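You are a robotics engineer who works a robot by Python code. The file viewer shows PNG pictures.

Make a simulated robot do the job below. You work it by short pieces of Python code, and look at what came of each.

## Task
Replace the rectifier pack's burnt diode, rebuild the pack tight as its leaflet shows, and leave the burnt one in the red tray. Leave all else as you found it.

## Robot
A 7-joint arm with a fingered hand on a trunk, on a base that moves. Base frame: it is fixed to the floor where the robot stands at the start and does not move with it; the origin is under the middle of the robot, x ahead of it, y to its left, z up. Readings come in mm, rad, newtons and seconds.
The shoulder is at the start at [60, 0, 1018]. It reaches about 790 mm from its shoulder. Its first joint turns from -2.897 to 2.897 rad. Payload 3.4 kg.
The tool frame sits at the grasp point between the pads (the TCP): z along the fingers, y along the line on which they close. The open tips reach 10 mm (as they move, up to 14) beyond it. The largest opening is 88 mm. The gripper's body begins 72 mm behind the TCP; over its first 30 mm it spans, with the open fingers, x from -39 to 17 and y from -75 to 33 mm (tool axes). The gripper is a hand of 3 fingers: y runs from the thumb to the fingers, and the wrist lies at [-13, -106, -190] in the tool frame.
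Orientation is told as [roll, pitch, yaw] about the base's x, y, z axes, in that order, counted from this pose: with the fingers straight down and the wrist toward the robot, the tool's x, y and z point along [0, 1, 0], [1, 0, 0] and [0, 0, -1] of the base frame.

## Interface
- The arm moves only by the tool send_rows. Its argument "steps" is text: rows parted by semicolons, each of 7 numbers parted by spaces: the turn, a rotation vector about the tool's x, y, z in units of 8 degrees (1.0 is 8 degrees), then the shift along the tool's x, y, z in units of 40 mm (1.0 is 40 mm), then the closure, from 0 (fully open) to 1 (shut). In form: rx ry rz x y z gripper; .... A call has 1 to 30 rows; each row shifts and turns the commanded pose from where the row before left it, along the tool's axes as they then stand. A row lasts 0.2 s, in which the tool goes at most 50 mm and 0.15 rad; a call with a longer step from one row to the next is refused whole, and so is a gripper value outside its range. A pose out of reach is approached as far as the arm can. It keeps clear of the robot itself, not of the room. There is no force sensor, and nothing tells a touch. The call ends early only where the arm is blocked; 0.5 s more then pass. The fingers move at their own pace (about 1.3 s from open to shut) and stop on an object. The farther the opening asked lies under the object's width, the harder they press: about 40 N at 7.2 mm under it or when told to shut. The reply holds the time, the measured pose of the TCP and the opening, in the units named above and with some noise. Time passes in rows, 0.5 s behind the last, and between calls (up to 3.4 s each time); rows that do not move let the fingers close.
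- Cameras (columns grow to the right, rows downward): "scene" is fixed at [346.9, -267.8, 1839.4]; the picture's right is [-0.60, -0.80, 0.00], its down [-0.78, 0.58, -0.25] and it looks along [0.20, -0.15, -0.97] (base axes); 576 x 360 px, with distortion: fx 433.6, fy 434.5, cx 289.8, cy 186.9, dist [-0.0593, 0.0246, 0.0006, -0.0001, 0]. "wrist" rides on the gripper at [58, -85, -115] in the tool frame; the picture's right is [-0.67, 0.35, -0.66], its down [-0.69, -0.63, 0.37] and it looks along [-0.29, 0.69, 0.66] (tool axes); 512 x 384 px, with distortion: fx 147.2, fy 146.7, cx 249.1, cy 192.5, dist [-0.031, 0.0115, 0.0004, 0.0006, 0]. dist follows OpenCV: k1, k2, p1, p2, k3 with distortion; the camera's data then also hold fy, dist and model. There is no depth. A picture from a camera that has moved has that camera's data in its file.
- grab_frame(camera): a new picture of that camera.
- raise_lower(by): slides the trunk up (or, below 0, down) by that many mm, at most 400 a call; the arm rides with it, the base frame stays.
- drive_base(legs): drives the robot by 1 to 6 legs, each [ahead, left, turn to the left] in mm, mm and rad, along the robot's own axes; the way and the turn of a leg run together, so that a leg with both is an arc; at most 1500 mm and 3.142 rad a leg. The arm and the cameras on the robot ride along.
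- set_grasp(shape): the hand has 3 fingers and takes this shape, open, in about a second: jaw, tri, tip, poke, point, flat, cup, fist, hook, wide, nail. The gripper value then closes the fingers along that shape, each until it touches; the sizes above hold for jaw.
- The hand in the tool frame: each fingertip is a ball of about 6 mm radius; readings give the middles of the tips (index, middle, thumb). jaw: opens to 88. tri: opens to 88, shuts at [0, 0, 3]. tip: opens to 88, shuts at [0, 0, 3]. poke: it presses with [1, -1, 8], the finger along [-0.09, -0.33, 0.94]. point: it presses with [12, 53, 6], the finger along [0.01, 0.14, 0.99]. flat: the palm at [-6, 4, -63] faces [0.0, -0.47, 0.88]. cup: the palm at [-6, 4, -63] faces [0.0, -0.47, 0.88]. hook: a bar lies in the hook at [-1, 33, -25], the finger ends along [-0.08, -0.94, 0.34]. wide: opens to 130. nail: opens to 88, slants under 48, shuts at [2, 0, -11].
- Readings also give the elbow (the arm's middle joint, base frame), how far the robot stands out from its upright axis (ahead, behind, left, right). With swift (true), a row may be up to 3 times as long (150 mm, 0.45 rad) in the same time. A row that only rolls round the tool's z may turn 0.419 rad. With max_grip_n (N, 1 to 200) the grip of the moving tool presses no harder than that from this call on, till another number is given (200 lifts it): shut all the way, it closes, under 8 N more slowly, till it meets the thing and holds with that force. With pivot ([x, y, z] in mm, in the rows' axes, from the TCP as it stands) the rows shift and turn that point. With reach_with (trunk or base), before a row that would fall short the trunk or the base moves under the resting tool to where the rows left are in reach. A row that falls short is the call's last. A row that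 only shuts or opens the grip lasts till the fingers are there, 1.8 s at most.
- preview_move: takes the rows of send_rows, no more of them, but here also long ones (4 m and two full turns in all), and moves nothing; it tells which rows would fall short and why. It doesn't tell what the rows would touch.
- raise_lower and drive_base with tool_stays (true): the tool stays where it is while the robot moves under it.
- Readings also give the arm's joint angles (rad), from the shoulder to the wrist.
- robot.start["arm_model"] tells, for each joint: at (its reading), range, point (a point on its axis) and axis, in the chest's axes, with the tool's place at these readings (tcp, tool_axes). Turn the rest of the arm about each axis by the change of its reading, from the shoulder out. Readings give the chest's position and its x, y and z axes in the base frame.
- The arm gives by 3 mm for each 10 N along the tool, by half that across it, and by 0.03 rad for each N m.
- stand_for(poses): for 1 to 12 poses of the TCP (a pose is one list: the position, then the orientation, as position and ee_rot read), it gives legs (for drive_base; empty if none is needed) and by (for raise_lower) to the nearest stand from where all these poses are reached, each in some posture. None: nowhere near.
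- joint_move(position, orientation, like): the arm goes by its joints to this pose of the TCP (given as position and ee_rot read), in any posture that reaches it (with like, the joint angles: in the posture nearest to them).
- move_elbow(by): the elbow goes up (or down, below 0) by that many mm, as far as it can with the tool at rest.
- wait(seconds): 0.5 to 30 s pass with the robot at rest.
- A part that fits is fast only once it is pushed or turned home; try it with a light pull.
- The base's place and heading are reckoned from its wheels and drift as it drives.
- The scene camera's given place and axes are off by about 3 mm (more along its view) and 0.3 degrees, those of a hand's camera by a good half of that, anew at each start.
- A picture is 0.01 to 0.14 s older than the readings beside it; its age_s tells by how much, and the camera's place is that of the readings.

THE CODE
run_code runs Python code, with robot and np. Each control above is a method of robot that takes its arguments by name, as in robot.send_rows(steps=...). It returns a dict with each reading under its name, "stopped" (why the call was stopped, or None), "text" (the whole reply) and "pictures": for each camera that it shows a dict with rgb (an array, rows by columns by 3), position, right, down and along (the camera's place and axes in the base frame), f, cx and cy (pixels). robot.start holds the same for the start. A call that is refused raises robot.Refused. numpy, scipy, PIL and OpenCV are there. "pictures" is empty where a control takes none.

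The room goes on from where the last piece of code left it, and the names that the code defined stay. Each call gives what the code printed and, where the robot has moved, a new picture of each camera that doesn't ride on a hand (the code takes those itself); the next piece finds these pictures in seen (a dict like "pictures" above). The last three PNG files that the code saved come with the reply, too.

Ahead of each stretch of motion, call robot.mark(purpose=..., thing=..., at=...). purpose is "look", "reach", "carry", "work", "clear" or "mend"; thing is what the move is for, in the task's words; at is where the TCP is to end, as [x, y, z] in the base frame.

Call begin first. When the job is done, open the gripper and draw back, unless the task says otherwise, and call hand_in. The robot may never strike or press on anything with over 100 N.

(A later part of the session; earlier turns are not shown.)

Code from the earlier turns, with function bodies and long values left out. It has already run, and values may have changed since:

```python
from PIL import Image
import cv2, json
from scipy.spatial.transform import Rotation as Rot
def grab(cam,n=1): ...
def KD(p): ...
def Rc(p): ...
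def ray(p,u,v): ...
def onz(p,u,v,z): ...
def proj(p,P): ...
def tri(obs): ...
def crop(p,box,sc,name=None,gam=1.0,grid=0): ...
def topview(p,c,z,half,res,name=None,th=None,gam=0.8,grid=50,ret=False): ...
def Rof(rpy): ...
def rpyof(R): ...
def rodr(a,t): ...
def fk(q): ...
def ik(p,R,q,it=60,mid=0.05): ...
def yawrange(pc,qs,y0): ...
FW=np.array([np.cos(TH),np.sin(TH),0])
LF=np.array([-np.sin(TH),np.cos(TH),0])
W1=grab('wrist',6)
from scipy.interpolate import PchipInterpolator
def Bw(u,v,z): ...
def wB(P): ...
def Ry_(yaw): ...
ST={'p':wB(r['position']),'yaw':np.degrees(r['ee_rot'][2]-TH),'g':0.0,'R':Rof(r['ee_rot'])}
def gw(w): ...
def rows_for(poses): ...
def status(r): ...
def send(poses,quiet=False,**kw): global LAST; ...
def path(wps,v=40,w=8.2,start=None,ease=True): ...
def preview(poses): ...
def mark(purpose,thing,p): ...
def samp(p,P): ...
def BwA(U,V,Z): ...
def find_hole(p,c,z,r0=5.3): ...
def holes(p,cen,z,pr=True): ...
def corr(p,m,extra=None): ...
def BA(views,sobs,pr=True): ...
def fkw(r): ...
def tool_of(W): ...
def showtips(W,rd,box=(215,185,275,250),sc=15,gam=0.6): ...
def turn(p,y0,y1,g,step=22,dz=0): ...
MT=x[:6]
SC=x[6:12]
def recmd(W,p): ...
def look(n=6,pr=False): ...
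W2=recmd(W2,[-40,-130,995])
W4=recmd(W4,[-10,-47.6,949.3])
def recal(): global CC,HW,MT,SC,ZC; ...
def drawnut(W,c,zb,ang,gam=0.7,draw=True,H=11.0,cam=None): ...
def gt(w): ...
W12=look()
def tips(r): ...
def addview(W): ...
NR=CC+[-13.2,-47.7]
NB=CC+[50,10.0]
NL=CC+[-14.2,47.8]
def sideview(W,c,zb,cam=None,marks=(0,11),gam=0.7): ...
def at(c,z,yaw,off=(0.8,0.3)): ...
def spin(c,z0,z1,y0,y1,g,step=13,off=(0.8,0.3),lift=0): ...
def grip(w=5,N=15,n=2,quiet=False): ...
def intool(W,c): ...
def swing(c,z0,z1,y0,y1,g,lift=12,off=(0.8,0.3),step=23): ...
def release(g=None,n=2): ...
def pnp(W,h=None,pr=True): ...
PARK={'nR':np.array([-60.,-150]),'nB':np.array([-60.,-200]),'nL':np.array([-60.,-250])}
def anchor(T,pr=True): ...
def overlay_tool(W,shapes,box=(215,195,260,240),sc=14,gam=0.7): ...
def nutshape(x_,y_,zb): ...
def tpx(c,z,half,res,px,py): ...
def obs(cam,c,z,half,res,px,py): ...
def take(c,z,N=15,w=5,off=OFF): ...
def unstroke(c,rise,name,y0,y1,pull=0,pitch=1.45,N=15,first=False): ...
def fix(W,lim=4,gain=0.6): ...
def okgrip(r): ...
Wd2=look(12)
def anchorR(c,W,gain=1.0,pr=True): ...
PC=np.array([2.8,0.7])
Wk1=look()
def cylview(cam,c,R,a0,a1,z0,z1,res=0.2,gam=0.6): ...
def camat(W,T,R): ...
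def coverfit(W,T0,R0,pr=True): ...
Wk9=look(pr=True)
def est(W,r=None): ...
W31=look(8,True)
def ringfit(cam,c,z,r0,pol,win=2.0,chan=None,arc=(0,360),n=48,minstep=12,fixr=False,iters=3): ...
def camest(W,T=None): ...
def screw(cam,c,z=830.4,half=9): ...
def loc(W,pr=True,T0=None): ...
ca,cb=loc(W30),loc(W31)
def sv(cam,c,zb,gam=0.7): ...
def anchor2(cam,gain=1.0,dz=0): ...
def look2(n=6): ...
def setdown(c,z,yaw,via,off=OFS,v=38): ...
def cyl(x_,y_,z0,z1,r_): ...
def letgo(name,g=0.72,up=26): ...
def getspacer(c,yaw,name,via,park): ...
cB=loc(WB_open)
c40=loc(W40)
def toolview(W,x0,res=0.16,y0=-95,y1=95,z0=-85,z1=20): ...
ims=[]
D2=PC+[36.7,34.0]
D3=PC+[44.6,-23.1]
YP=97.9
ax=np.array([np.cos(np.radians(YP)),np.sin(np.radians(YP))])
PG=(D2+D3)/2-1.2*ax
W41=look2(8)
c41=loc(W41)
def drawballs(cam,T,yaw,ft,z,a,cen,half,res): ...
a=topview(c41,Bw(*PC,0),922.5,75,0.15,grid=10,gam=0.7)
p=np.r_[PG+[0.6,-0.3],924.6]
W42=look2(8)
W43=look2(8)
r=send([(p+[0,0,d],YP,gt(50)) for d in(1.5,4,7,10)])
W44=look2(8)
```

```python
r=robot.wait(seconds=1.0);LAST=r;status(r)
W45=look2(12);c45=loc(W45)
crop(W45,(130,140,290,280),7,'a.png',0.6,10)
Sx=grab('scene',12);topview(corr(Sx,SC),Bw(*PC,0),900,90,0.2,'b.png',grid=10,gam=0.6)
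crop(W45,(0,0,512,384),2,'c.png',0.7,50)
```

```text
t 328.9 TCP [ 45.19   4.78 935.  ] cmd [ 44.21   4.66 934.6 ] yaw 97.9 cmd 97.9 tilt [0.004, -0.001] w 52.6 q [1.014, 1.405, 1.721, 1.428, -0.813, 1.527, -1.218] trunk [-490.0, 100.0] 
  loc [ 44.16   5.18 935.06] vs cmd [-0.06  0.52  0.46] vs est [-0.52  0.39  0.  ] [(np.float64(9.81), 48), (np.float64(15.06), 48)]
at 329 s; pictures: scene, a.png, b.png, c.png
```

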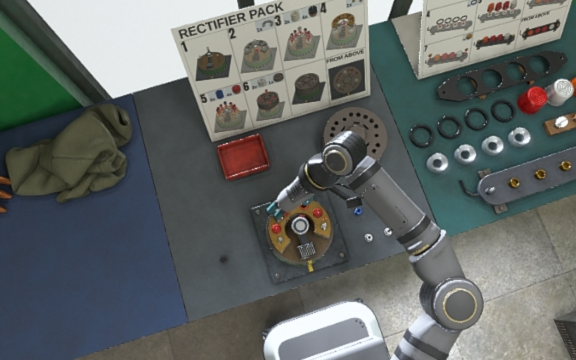

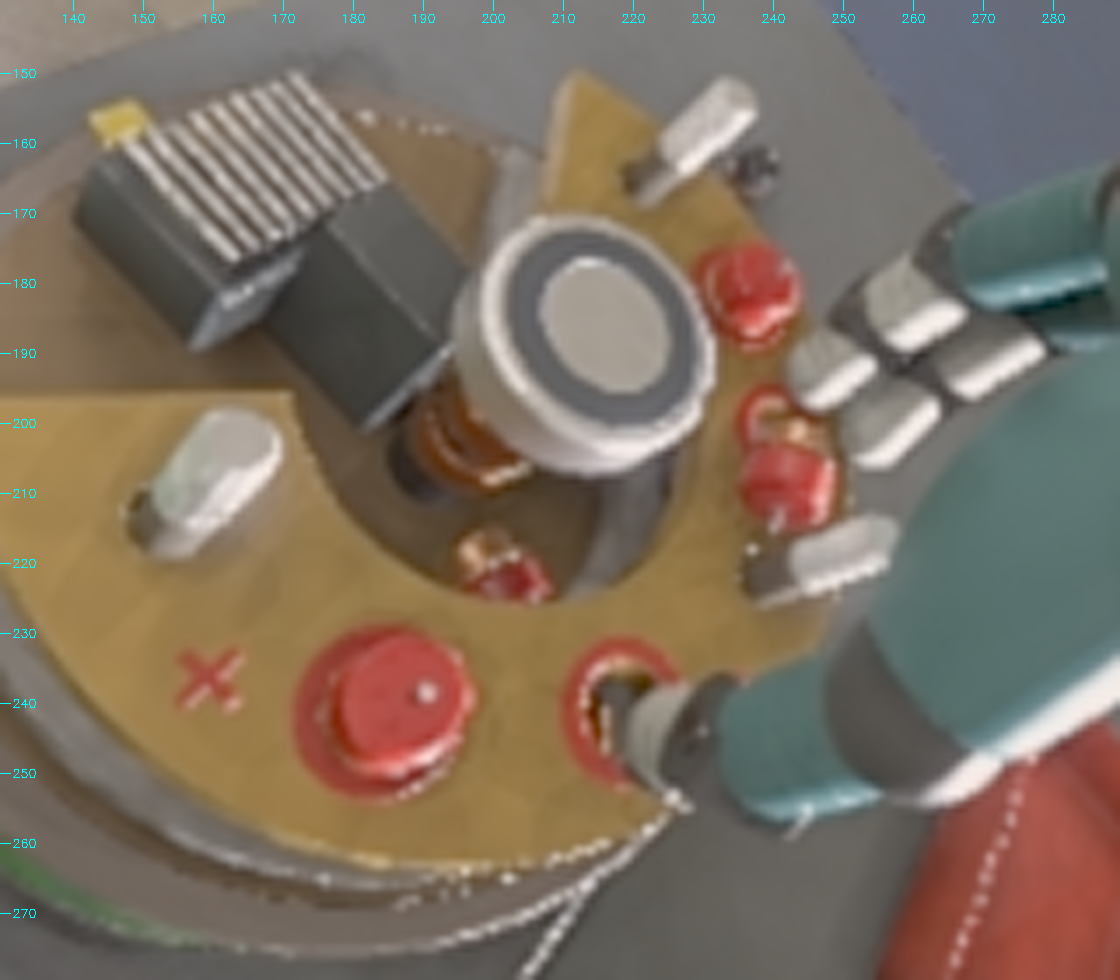

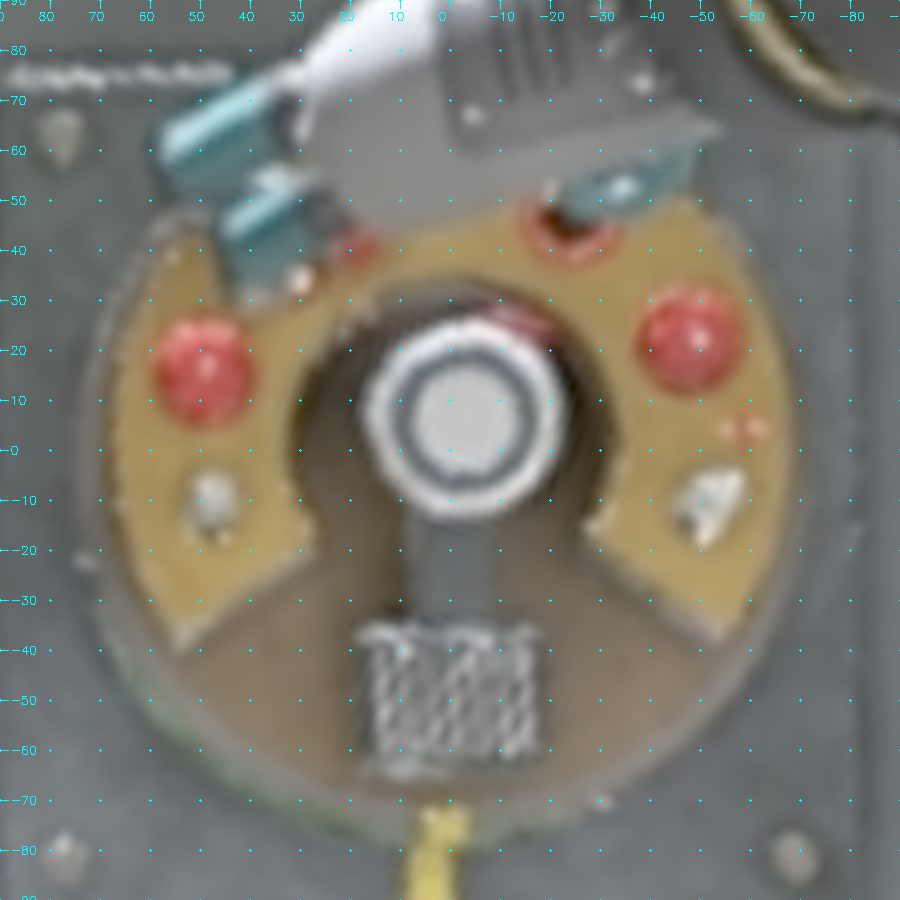

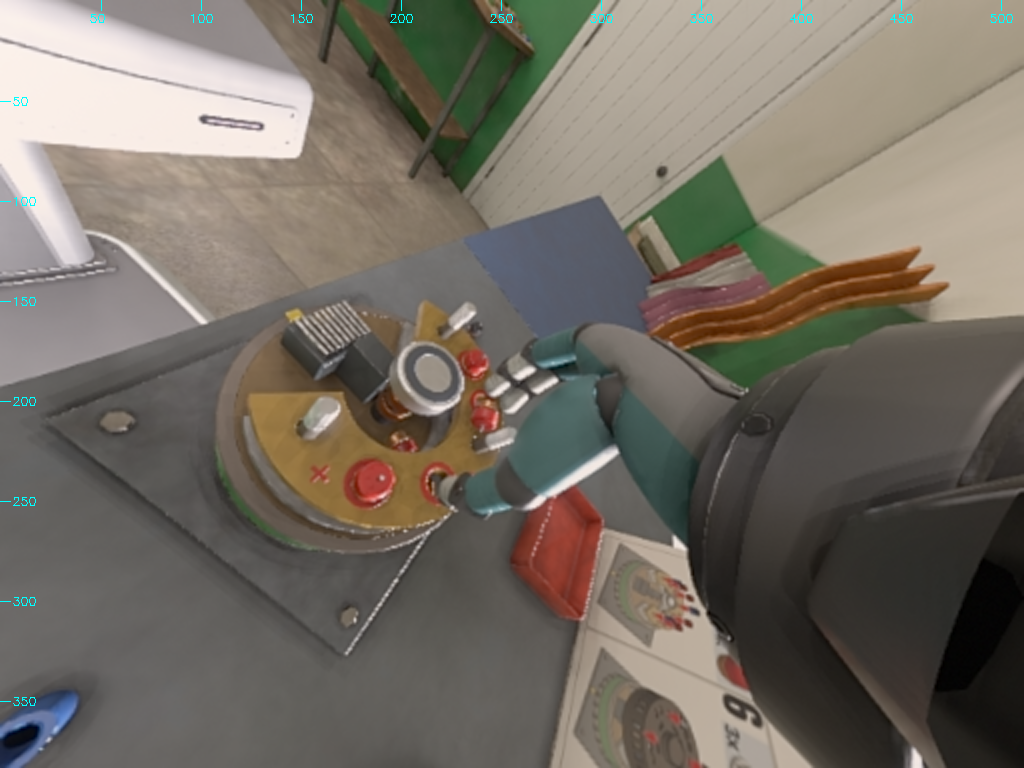

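```python
def ontool(W,u,v,x0):
    Pt,Rt=tool_of(W);c=corr(W,MT);o=Rt.T@(c['position']-Pt);d=Rt.T@ray(c,u,v);return o+d*(x0-o[0])/d[0]
for nm,u_,v_,x0 in(('DIP',246.3,189.7,12.8),('PIP',260,177.5,13.5),('IP',233.5,232.5,6.5),('IP',233.5,232.5,7.5)): print(nm,x0,ontool(W12,u_,v_,x0))
Image.fromarray(np.hstack([crop(W12,(215,155,315,255),7,None,0.8,10),crop(W4,(215,155,315,255),7,None,0.8,10)])).save('a.png')
Image.fromarray(np.hstack([topview(c45,Bw(*(PC+[42,22]),0),922.8,25,0.08,grid=5,gam=0.6),topview(c45,Bw(*(PC+[22,-12]),0),889,25,0.08,grid=5,gam=0.5)])).save('b.png')
print(wB(c45['position'])-[*PC,0])
ims=[]
for cam in(ca,cb,cB,c41,c45):
    ims.append(np.vstack([sv(cam,PC,z_,0.6) for z_ in(915,865)])[:,:])
def sideview2(cam,c,z0,z1,hw=40,res=0.15,gam=0.6):
    o=wB(cam['position']);d=np.array(c)-o[:2];d/=np.linalg.norm(d);t=np.array([d[1],-d[0]])
    S,Z=np.meshgrid(np.arange(-hw,hw,res),np.arange(z1,z0,-res));uv=proj(cam,BwA(c[0]+t[0]*S,c[1]+t[1]*S,Z)).astype(np.float32)
    a=cv2.remap(cam['rgb'].astype(np.float32),uv[...,0],uv[...,1],cv2.INTER_CUBIC);a=(255*(np.clip(a,0,255)/255)**gam).astype(np.uint8).copy()
    for k in range(int(z0),int(z1),5):
        Y=int((z1-k)/res);cv2.line(a,(0,Y),(10,Y),(0,255,255),1)
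        for s_ in range(-hw,hw+1,10): cv2.circle(a,(int((s_+hw)/res),Y),1,(0,255,255),-1)
        if k%10==0: cv2.putText(a,str(k),(12,Y+4),0,0.4,(0,255,255),1)
    return a
Image.fromarray(np.hstack([sideview2(cam,PC,850,970,hw=30) for cam in(cb,c40,c45)])).save('c.png')
```

```text
DIP 12.8 [12.8  28.6  -3.51]
PIP 13.5 [ 13.5   38.15 -22.26]
IP 6.5 [  6.5  -28.36 -12.05]
IP 7.5 [  7.5  -29.56 -14.11]
[  -2.16  -90.98 1050.43]
at 329 s; pictures: a.png, b.png, c.png
```

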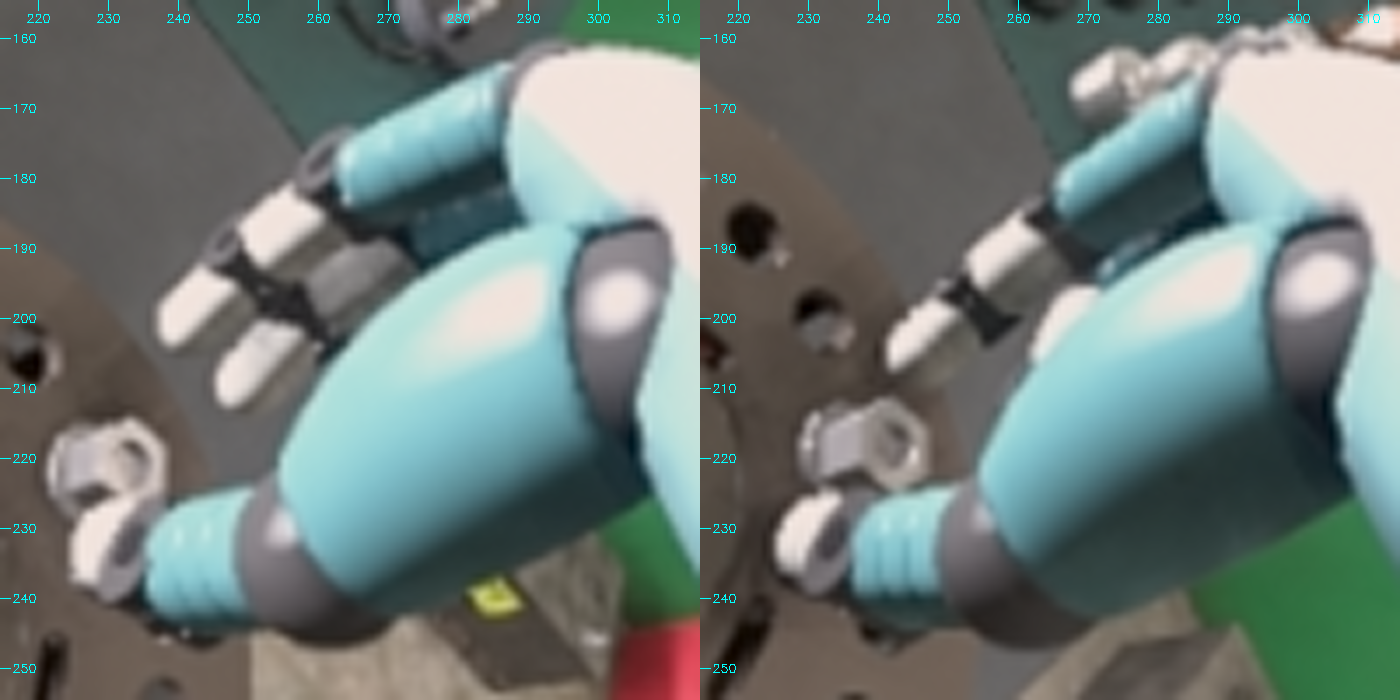

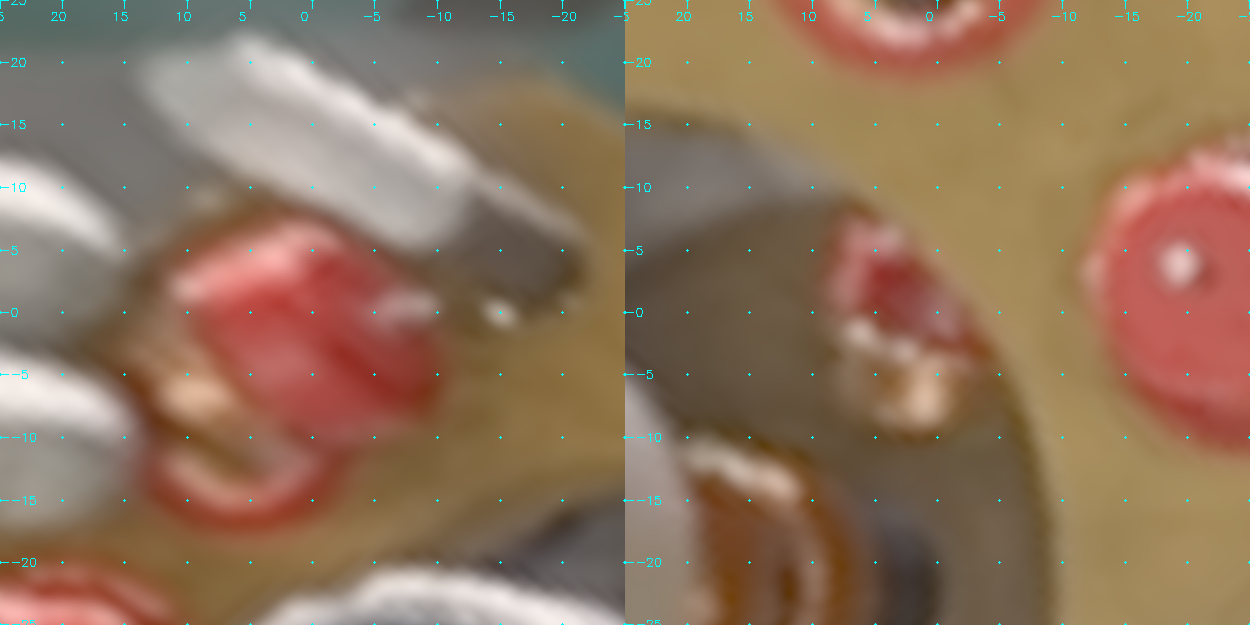

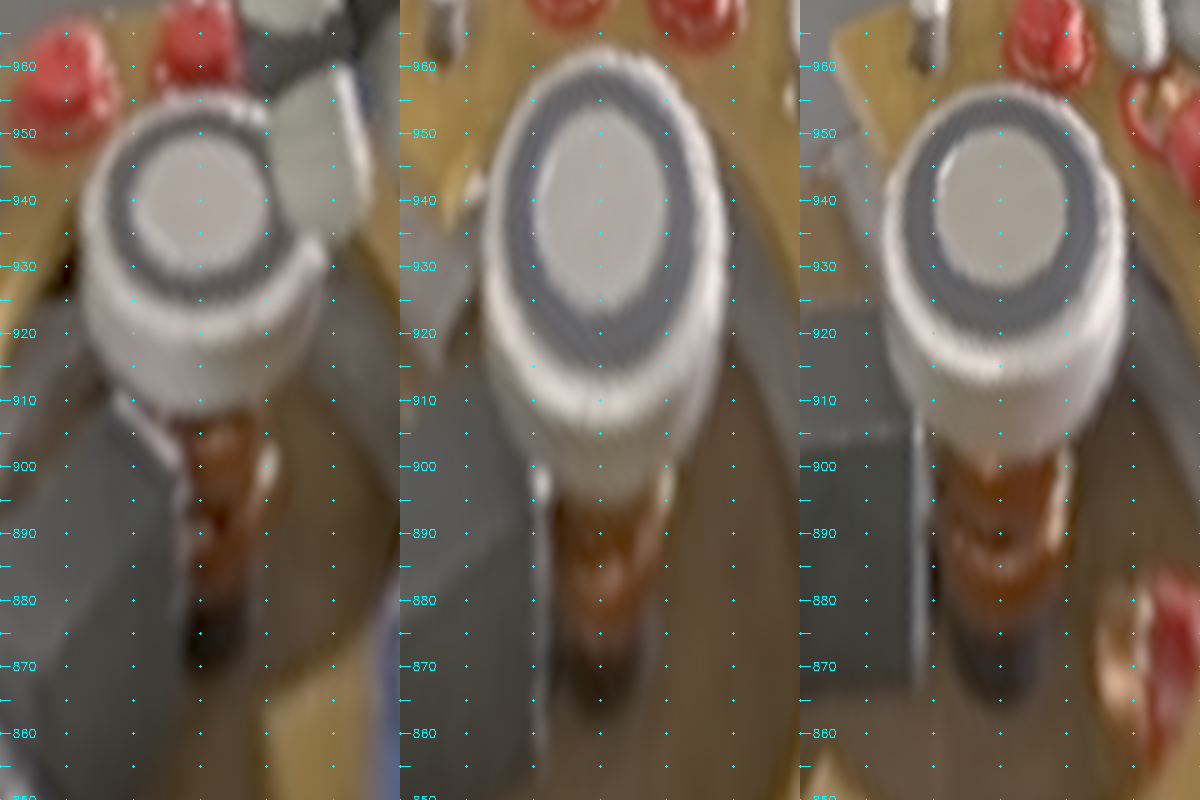

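```python
def RR(yaw,lean=0,pitch=0):
    """lean>0: the hand leans toward tool +x (camera low); pitch>0: toward tool +y"""
    return Ry_(yaw)@Rot.from_euler('y',-lean,degrees=True).as_matrix()@Rot.from_euler('x',pitch,degrees=True).as_matrix()
MB=np.array([FW,LF,[0,0,1.]])   # base -> bench axes
def tcp_for(P,yaw,lean=0,off=(0.4,0,3),pitch=0): return np.array(P,float)-MB@RR(yaw,lean,pitch)@np.array(off,float)
ST['lean']=0.0
def path2(wps,v=40,w=8.0,ease=True):
    """wps: (pos,yaw,lean,grip[,speed])"""
    X=[np.r_[ST['p'],ST['yaw'],ST['lean'],ST['g']]];T=[0];vs=[]
    for wp in wps:
        x=np.r_[wp[0],wp[1],wp[2],wp[3]];vv=wp[4] if len(wp)>4 else v;vs.append(vv);d=x-X[-1]
        T.append(T[-1]+max(np.linalg.norm(d[:3])/vv,np.hypot(d[3],d[4])/w,0.5));X.append(x)
    X=np.array(X);T=np.array(T);f=PchipInterpolator(T,X,axis=0);tt=np.linspace(0,T[-1],2000);D=np.diff(f(tt),axis=0)
    vs=np.array(vs)[np.clip(np.searchsorted(T,tt[1:])-1,0,len(wps)-1)]
    c=np.r_[0,np.cumsum(np.maximum(np.maximum(np.linalg.norm(D[:,:3],axis=1)/vs,np.hypot(D[:,3],D[:,4])/w),1e-6))];L=c[-1]
    if ease and L>2: n=int(np.ceil(L+1));inc=np.ones(n);inc[0]=inc[-1]=0.5
    else: n=max(1,int(np.ceil(L-1e-3)));inc=np.ones(n)
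    Z=f(np.interp(np.cumsum(inc)/inc.sum()*L,c,tt));Z[-1]=X[-1]
    return [(z[:3],float(z[3]),float(np.clip(z[5],0,1)),RR(z[3],z[4]),float(z[4])) for z in Z]
def pose(p,yaw=None,lean=None,g=None):
    yaw=ST['yaw'] if yaw is None else yaw;lean=ST['lean'] if lean is None else lean
    return (np.array(p,float),yaw,ST['g'] if g is None else g,RR(yaw,lean),lean)
def go(ps,**kw):
    r=send(ps,**kw);ST['lean']=ps[-1][4];return r
print('up vector at lean +30, yaw 0:',MB@RR(0,30)@[0,0,-1.])
anchor2(c45,0.8)
E2=np.r_[PC+[41,22],922.8]
mark('mend','red diode lying on the plate',tcp_for(E2,7,-15))
go(path2([(ST['p']+[0,0,38],YP-10,0,ST['g'],14)]),quiet=True)
r=robot.set_grasp(shape='tip');ST['g']=0.0;LAST=r
up=MB@RR(7,-15)@[0,0,-1.]
r=go(path2([(tcp_for(E2,7,-15)+42*up,7,-15,gt(24))]));tips(r)
r=robot.wait(seconds=0.5);LAST=r;tips(r)
W50=look2(10);c50=loc(W50)
crop(W50,(170,170,290,290),8,'a.png',0.7,10)
Image.fromarray(np.hstack([topview(c_,Bw(*E2),922.8,22,0.08,grid=5,gam=0.6) for c_ in(c45,c50)])).save('b.png')
print(wB(c50['position'])-[*PC,0])
```

```text
up vector at lean +30, yaw 0: [-0.    0.5   0.87]
t 334.0 TCP [ 45.6   10.32 966.2 ] cmd [ 45.27  10.76 966.16] yaw 7.0 cmd 7.0 tilt [0.264, -0.003] w 26.1 q [1.499, 0.806, 1.667, 2.033, -0.866, 0.628, 0.469] trunk [-490.0, 100.0] 
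  tips [[0.5, 11.8, 2.4], [-7.3, -3.1, -39.8], [1.2, -16.3, 1.4]] gap 20.7
  tips [[0.6, 17.9, 3.7], [-7.3, -3.1, -39.8], [-0.1, -19.1, 3.0]] gap 26.5
  loc [ 44.77  11.57 966.13] vs cmd [-0.5   0.81 -0.03] vs est [-1.12  0.21  0.  ] [(np.float64(9.74), 48), (np.float64(15.03), 48)]
[ -49.28   24.   1091.9 ]
at 334 s; pictures: scene, a.png, b.png
```

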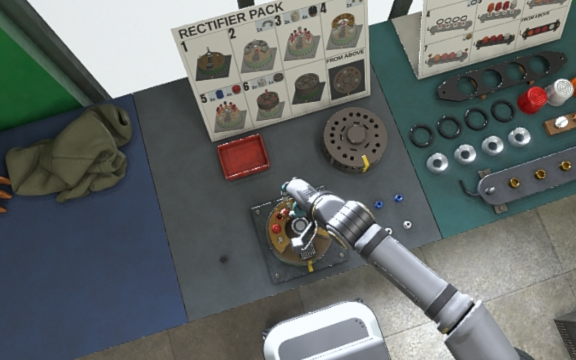

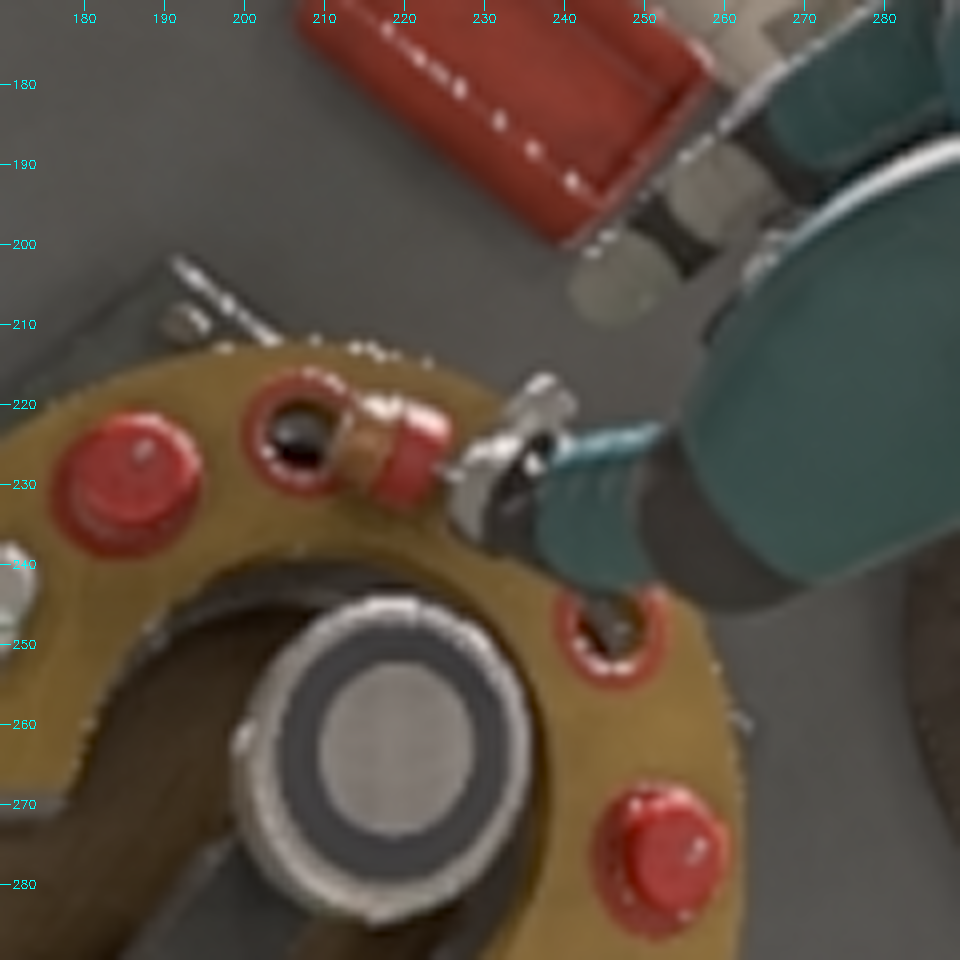

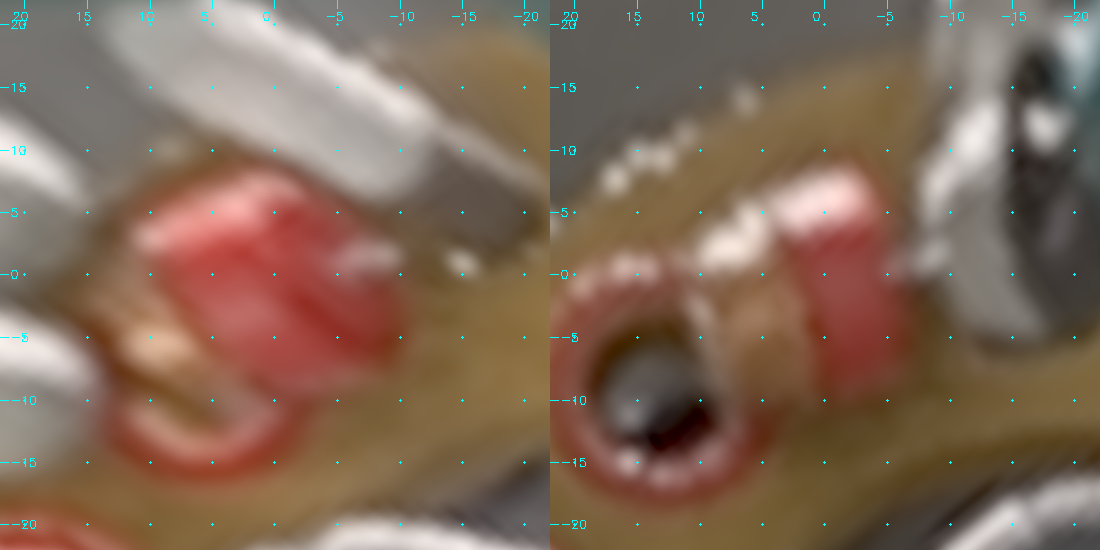

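```python
anchor2(c50,0.8)
E2=np.r_[PC+[40.3,21.3],923.2];y_,l_=10,-8
up=MB@RR(y_,l_)@[0,0,-1.]
p=tcp_for(E2,y_,l_,off=(0.4,-1.6,3))
r=go([pose(ST['p']*0.5+0.5*(p+30*up),8.5,-11.5,gt(19)),pose(p+30*up,y_,l_,gt(19)),pose(p+30*up,y_,l_,gt(19))]);tips(r)
f=np.array(r['fingertips'])
if f[0,1]-f[2,1]<30: r=robot.wait(seconds=0.5);tips(r)
r=go(path2([(p-[0,0,0.5],y_,l_,gt(19),8)]));tips(r)
W51=look2(10);c51=loc(W51)
crop(W51,(200,180,280,260),10,'a.png',0.7,10)
```

```text
t 335.3 TCP [ 45.96  14.79 956.5 ] cmd [ 45.54  17.36 955.82] yaw 10.2 cmd 10.0 tilt [0.142, 0.0] w 19.1 q [1.452, 0.728, 1.639, 2.051, -0.922, 0.613, 0.468] trunk [-490.0, 100.0] 
  tips [[-0.3, 16.0, 3.6], [-7.3, -3.1, -39.8], [0.8, -16.5, 2.9]] gap 22.9
t 336.7 TCP [ 46.93  20.84 927.2 ] cmd [ 44.82  21.48 925.62] yaw 10.3 cmd 10.0 tilt [0.141, -0.002] w 18.6 q [1.393, 0.696, 1.536, 2.093, -0.969, 0.511, 0.52] trunk [-490.0, 100.0] 
  tips [[-0.3, 16.0, 3.6], [-7.8, -3.2, -41.0], [-0.6, -15.4, 3.0]] gap 21.8
  loc [ 45.21  21.81 927.57] vs cmd [0.39 0.34 1.96] vs est [-1.05  0.7   0.  ] [(np.float64(9.64), 48), (np.float64(14.71), 47)]
at 337 s; pictures: scene, a.png
```

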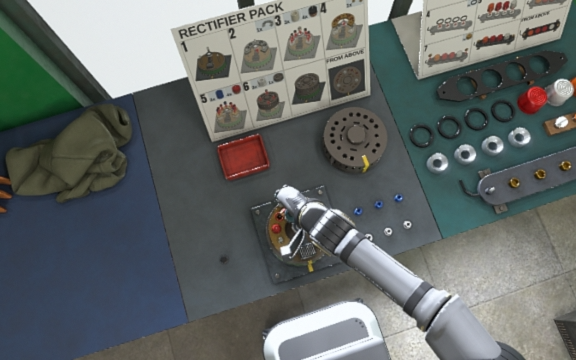

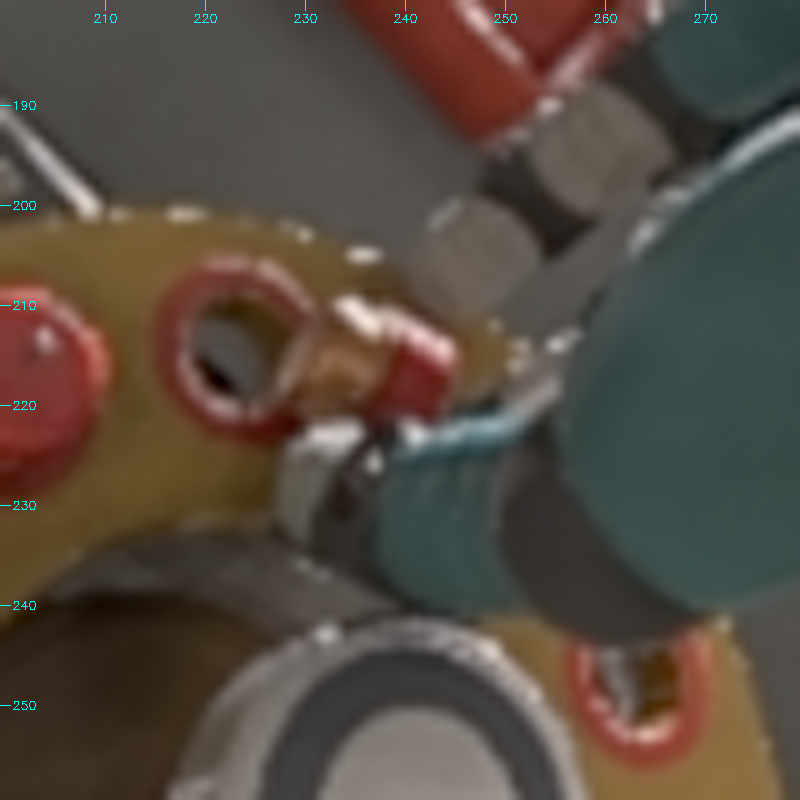

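```python
p=ST['p']-[0,0,1.2]
r=go([pose(p),pose(p,g=gt(6)),pose(p,g=gt(6)),pose(p,g=gt(6))],max_grip_n=6);tips(r)
W52=look2(10);c52=loc(W52)
crop(W52,(205,185,275,245),10,'a.png',0.7,10)
```

```text
t 338.2 TCP [ 45.57  21.11 926.7 ] cmd [ 44.82  21.48 924.42] yaw 10.3 cmd 10.0 tilt [0.141, -0.002] w 10.5 q [1.389, 0.695, 1.529, 2.096, -0.972, 0.504, 0.524] trunk [-490.0, 100.0] 
  tips [[-1.0, 11.4, 2.7], [-7.0, -1.5, -45.7], [0.1, -10.5, 1.9]] gap 15.4
  loc [ 44.7   22.42 926.57] vs cmd [-0.11  0.95  2.15] vs est [-0.56  1.66  0.  ] [(np.float64(9.7), 48), (np.float64(14.88), 47)]
at 338 s; pictures: scene, a.png
```

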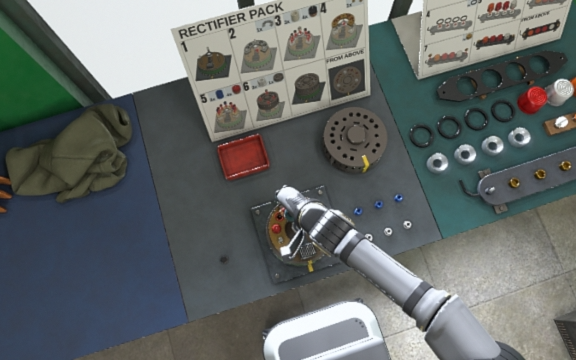

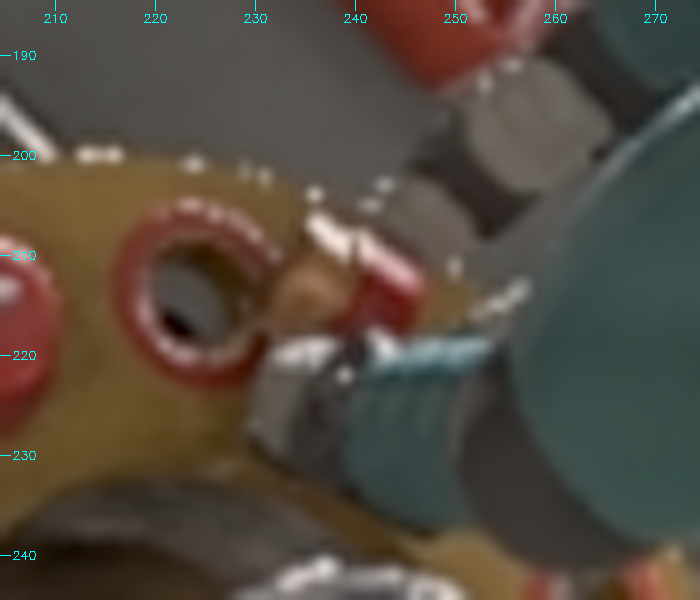

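```python
p=ST['p'].copy();up=MB@RR(ST['yaw'],ST['lean'])@[0,0,-1.]
r=go([pose(p+d*np.array([0.1,0,1])) for d in(3,8,16,26,36)]);tips(r)
W53=look2(12);c53=loc(W53)
def diode_lines(C,a):
    """circles of a diode whose cap centre is C and whose axis (toward the pin) is a"""
    a=np.array(a,float);a/=np.linalg.norm(a);e1=np.cross(a,[0.3,0.5,0.81]);e1/=np.linalg.norm(e1);e2=np.cross(a,e1);t=np.linspace(0,2*np.pi,40)[:,None]
    cir=lambda s_,r_:np.array(C)+s_*a+r_*(np.cos(t)*e1+np.sin(t)*e2)
    return [(cir(3.6,7.9),(0,255,0)),(cir(-3.6,7.9),(0,255,0)),(cir(-10,6.2),(0,255,255)),(np.array([C+3.6*a,C+10*a]),(255,255,0))]
def overlay_lines(W,lines,box=(220,195,265,240),sc=14,gam=0.65,cam=None):
    a=crop(W,box,sc,gam=gam);Pt,Rt=tool_of(W)
    for P,col in lines:
        uv=proj(corr(W,MT),Pt+P@Rt.T) if cam is None else proj(cam,BwA(P[:,0],P[:,1],P[:,2]))
        cv2.polylines(a,[(((uv-box[:2]+.5)*sc-.5)*16).astype(np.int32)],False,col,1,cv2.LINE_AA,4)
    return a
Image.fromarray(np.hstack([overlay_lines(W53,l) for l in([],diode_lines(np.array([-0.5,0.5,2.]),[-1,0.1,-0.14]))])).save('a.png')
```

```text
t 339.7 TCP [ 48.18  19.68 960.4 ] cmd [ 48.42  21.48 960.42] yaw 10.3 cmd 10.0 tilt [0.141, 0.0] w 9.6 q [1.435, 0.723, 1.644, 2.032, -0.915, 0.63, 0.473] trunk [-490.0, 100.0] 
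  tips [[0.2, 12.3, 3.4], [-6.9, -3.5, -45.1], [-0.3, -11.2, 3.5]] gap 15.6
  loc [ 47.99  21.24 961.23] vs cmd [-0.43 -0.23  0.82] vs est [-0.9   1.07  0.  ] [(np.float64(9.68), 48), (np.float64(14.8), 47)]
at 340 s; pictures: scene, a.png
```

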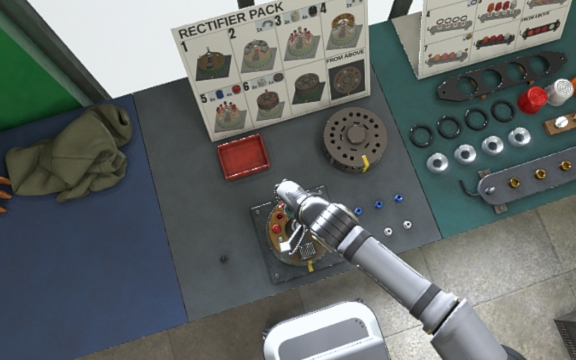

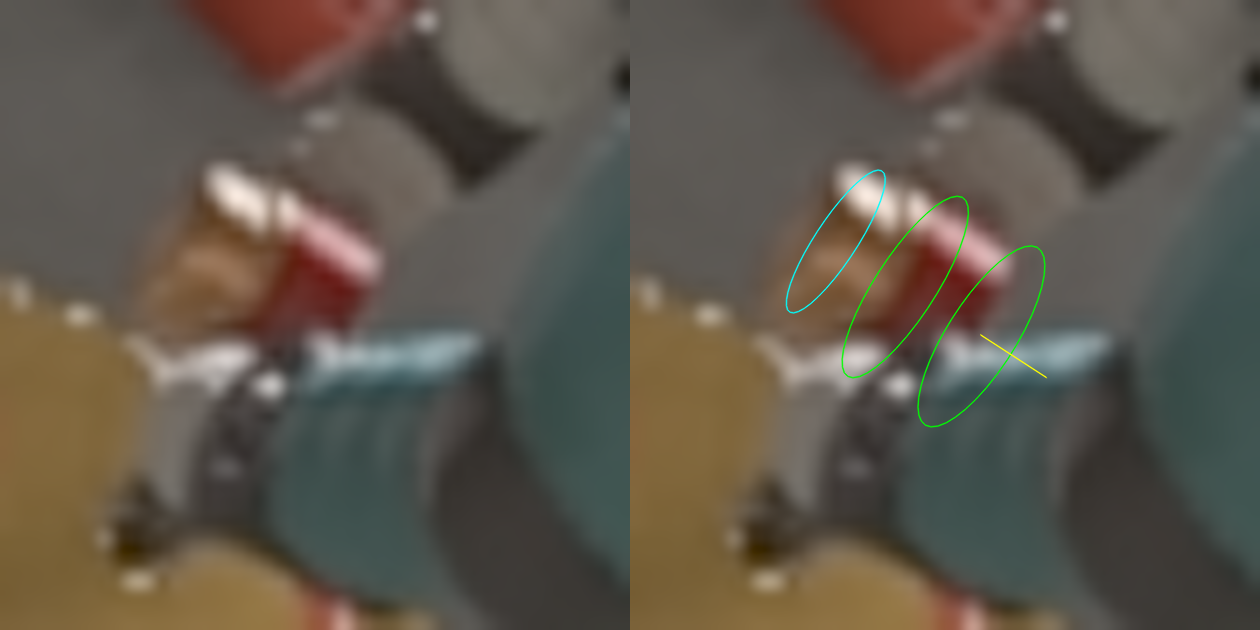

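```python
def caps(a,b,r0,r1,n=6): return [(np.array(a,float)+(np.array(b,float)-np.array(a,float))*t,r0+(r1-r0)*t) for t in np.linspace(0,1,n)]
def handmodel(half,shape='tip'):
    T=np.array([0.3,-half,2.8]);IP=T+[0,-7,-15];M=np.array([3,-half*0.45-23,-40]);S={}
    S['thumb']=caps(T,IP,5.8,7.3)+caps(IP,M,7.5,9.5);S['thenar']=caps(M,[4,-20,-66],10,17)
    if shape=='tip':
        I=np.array([0.3,half,3.]);S['index']=caps(I,I+[1.5,5,-12],5.8,6.3)+caps(I+[1.5,5,-12],[5,half*0.7+15,-27],6.3,7)+caps([5,half*0.7+15,-27],[10,20,-65],7,8)
        S['middle']=caps([-8,-3,-41],[-10,22,-33],6,7)+caps([-10,22,-33],[-13,25,-65],7,8)
    else:
        I=np.array([7,half-1,3.]);S['index']=caps(I,I+[1,5,-12],5.8,6.3)+caps(I+[1,5,-12],[9,half*0.7+15,-27],6.3,7)+caps([9,half*0.7+15,-27],[10,20,-65],7,8)
        I=np.array([-7.3,half-1,3.]);S['middle']=caps(I,I+[-1,8,-11],5.8,6.3)+caps(I+[-1,8,-11],[-11,half*0.7+22,-25],6.3,7)+caps([-11,half*0.7+22,-25],[-13,22,-65],7,8)
    S['palm']=[(np.array([x_,y_,z_]),14) for x_ in(-10,6) for y_,z_ in((18,-72),(-2,-80),(-22,-88),(5,-95),(-25,-100))]
    S['wrist']=caps([-11,-40,-105],[-13,-106,-190],32,48)
    S['camera']=[(np.array([62,-94,-124.]),24)]+caps([62,-94,-124.],[10,-85,-160],10,10)
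    return S
def env_now(**kw):
    E={'table':((100,0),900,700,820),'housing':(PC,75,820,881),'bearing':(PC,18.2,926,939.5),'shaft':(PC,10,880,926),'regulator':(PC+[-49,0],20,880,918),'brush':(PC+[-24,0],12,880,915),
       'studR':(NR,4,880,946),'studB':(NB,4,880,946),'studL':(NL,4,880,946),'cover':(COV,75,820,875),'knob':(COV,22,875,889),'tray':((228,72),62,820,845)}
    for k in('nR','nB','nL'): E[k]=(PARK[k],9,820,831)
    for k in('sR','sB','sL'): E[k]=(PARK[k],8,820,838)
    E.update(kw);return {k:v for k,v in E.items() if v is not None}
def clear(p,R,half,shape,E):
    out={};Rb=MB@R
    for nm,sp in handmodel(half,shape).items():
        P=np.array(p)+np.array([s_[0] for s_ in sp])@Rb.T;rr=np.array([s_[1] for s_ in sp])
        for en,(c,R_,z0,z1) in E.items():
            dr=np.linalg.norm(P[:,:2]-np.array(c),axis=1)-R_;dz=np.maximum(z0-P[:,2],P[:,2]-z1)
            d=np.where((dr>0)&(dz>0),np.hypot(dr,dz),np.maximum(dr,dz))-rr;out[(nm,en)]=d.min()
        # leaflet: a plane leaning back from u=288
        d=(288+(P[:,2]-820)*0.3-P[:,0])*0.95-rr;out[(nm,'leaflet')]=d.min()
    return out
def checkpath(ps,half,shape,E,n=5):
    best={}
    for i,q in enumerate(ps):
        for k,d in clear(q[0],q[3] if len(q)>3 else Ry_(q[1]),half,shape,E).items():
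            if k not in best or d<best[k][0]: best[k]=(d,i)
    print('  clearance',[(k,round(float(d),1),i) for k,(d,i) in sorted(best.items(),key=lambda x:x[1][0])[:n]])
S3=grab('scene',12);c3s=corr(S3,SC)
f=ringfit(c3s,[176,-203],874.5,75,1,8,minstep=5) or ringfit(c3s,[176,-203],874.5,75,-1,8,minstep=5);print(f)
topview(c3s,Bw(176,-203,0),874.5,90,0.25,'a.png',grid=10,gam=0.6)
```

```text
(array([ 177.85, -194.66]), np.float64(75.49878789902853), np.float64(0.20037964061037883), 47)
at 340 s; pictures: a.png
```

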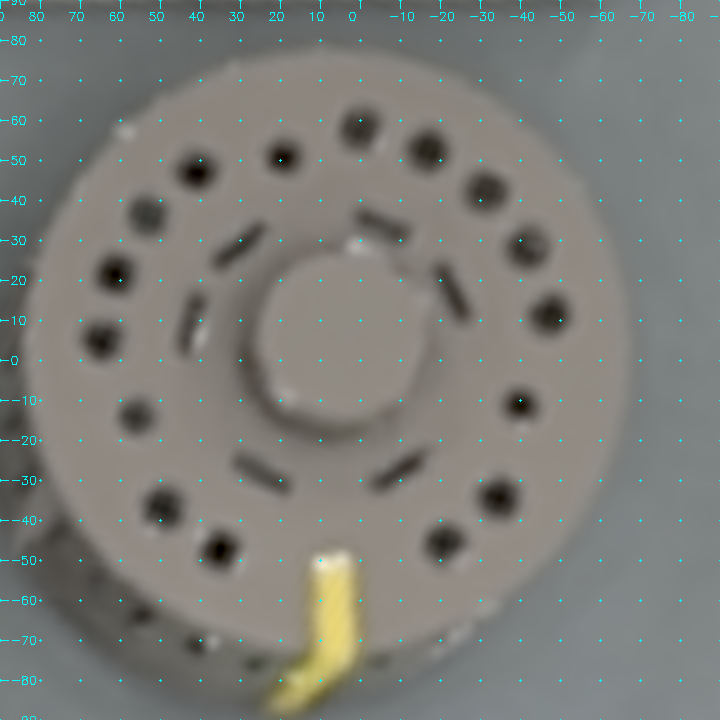

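```python
COV=np.array([177.8,-194.7]);anchor2(c53,0.8)
SE=(10.4,-0.5,5.7);y_,l_=50,74;g=ST['g']
pz=tcp_for([*COV,889.0],y_,l_,off=SE);print(pz)
ps=path2([([85,-70,985],22,12,g),([150,-170,960],42,52,g),(pz+[0,0,14],y_,l_,g,25)],v=35)
checkpath(ps[3:]+[pose(pz,y_,l_)],11.5,'tip',env_now(),8)
preview(ps+[pose(pz,y_,l_)])
```

```text
[ 176.12 -192.64  900.57]
  clearance [(('index', 'knob'), 4.7, 10), (('thumb', 'knob'), 4.7, 10), (('camera', 'sB'), 16.1, 10), (('camera', 'sR'), 17.8, 10), (('index', 'cover'), 18.7, 10), (('thumb', 'cover'), 18.7, 10), (('thenar', 'cover'), 22.9, 10), (('thenar', 'knob'), 24.4, 10)]
14 every row is in reach
fingertips at the last pose, as now bent (base frame): [[573.0, -614.0, 898.0], [537.0, -583.0, 919.0], [552.0, -626.0, 899.0]]
at 340 s; pictures: scene
```

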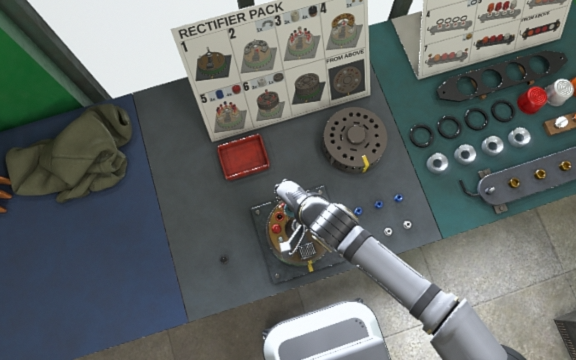

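```python
mark('mend','red diode',pz)
r=go(ps);tips(r);print(r['elbow'])
W54=look2(12);print(W54['est']-W54['cmd'],W54['yawerr']);c54=camest(W54)
Image.fromarray(np.hstack([overlay_lines(W54,l,box=(205,180,275,250),sc=9) for l in([],diode_lines(np.array([0.5,0.5,4.3]),[-1,0.1,-0.14]))])).save('a.png')
crop(W54,(0,0,512,384),2,'b.png',0.7,50)
```

```text
t 342.9 TCP [ 179.97 -194.9   913.5 ] cmd [ 176.12 -192.64  914.57] yaw 50.1 cmd 50.0 tilt [-1.287, -0.003] w 9.3 q [1.48, 1.62, 1.482, 1.892, -2.852, 0.476, -0.12] trunk [-490.0, 100.0] 
  tips [[0.6, 11.7, 3.7], [-6.9, -1.8, -48.6], [0.5, -11.6, 2.4]] gap 16.5
[64.4, -514.5, 1004.1]
[ 2.74 -2.21 -0.31] 0.1594627638330337
at 343 s; pictures: scene, a.png, b.png
```

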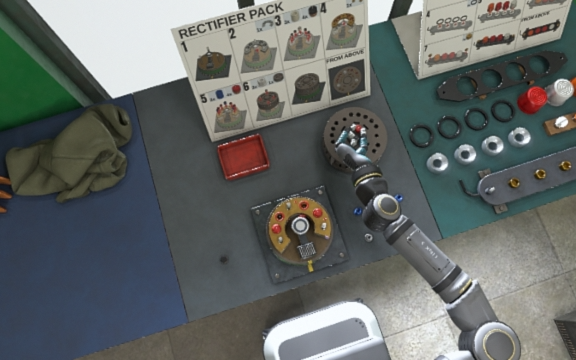

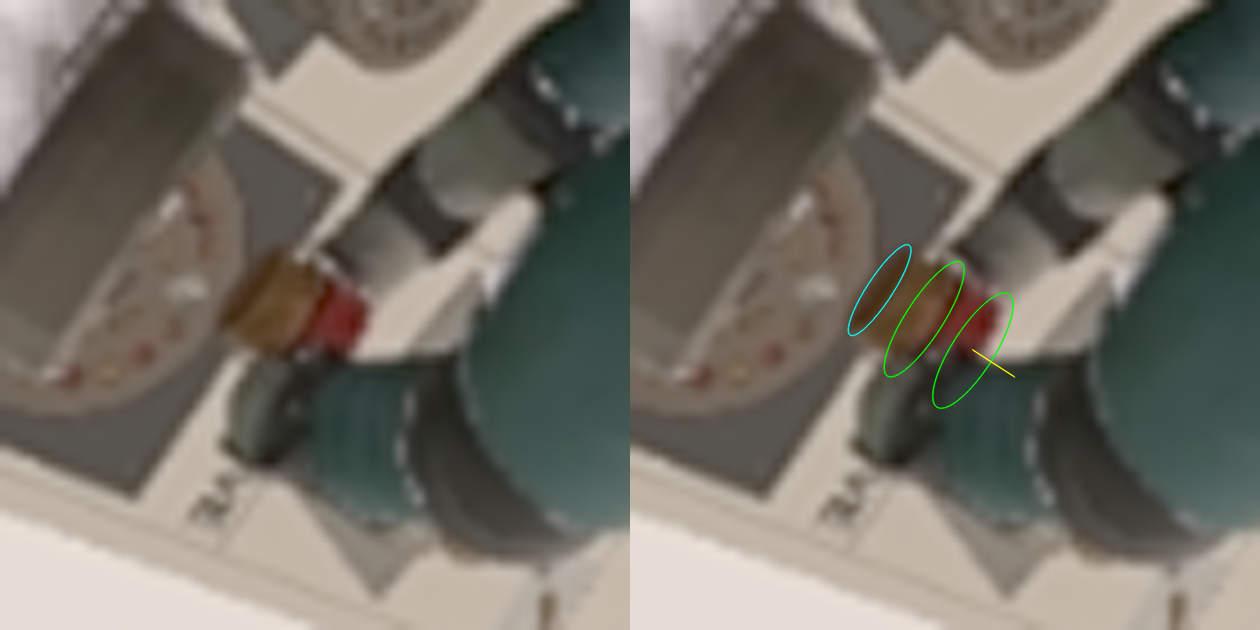

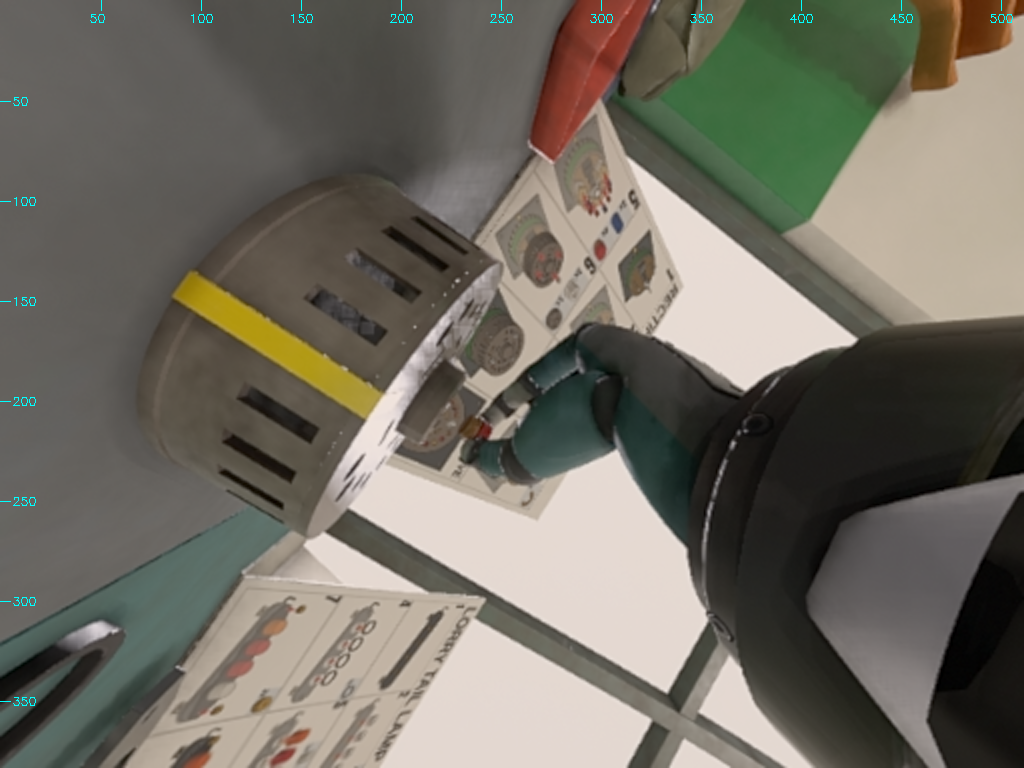

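```python
Image.fromarray(sideview2(c54,COV+[2,-2],865,935,hw=35,res=0.07)).save('a.png');print(wB(c54['position']))
Sx=grab('scene',8);topview(corr(Sx,SC),Bw(*COV,0),900,45,0.15,'b.png',grid=10,gam=0.6)
```

```text
[  25.03 -181.56  892.41]
at 343 s; pictures: a.png, b.png
```

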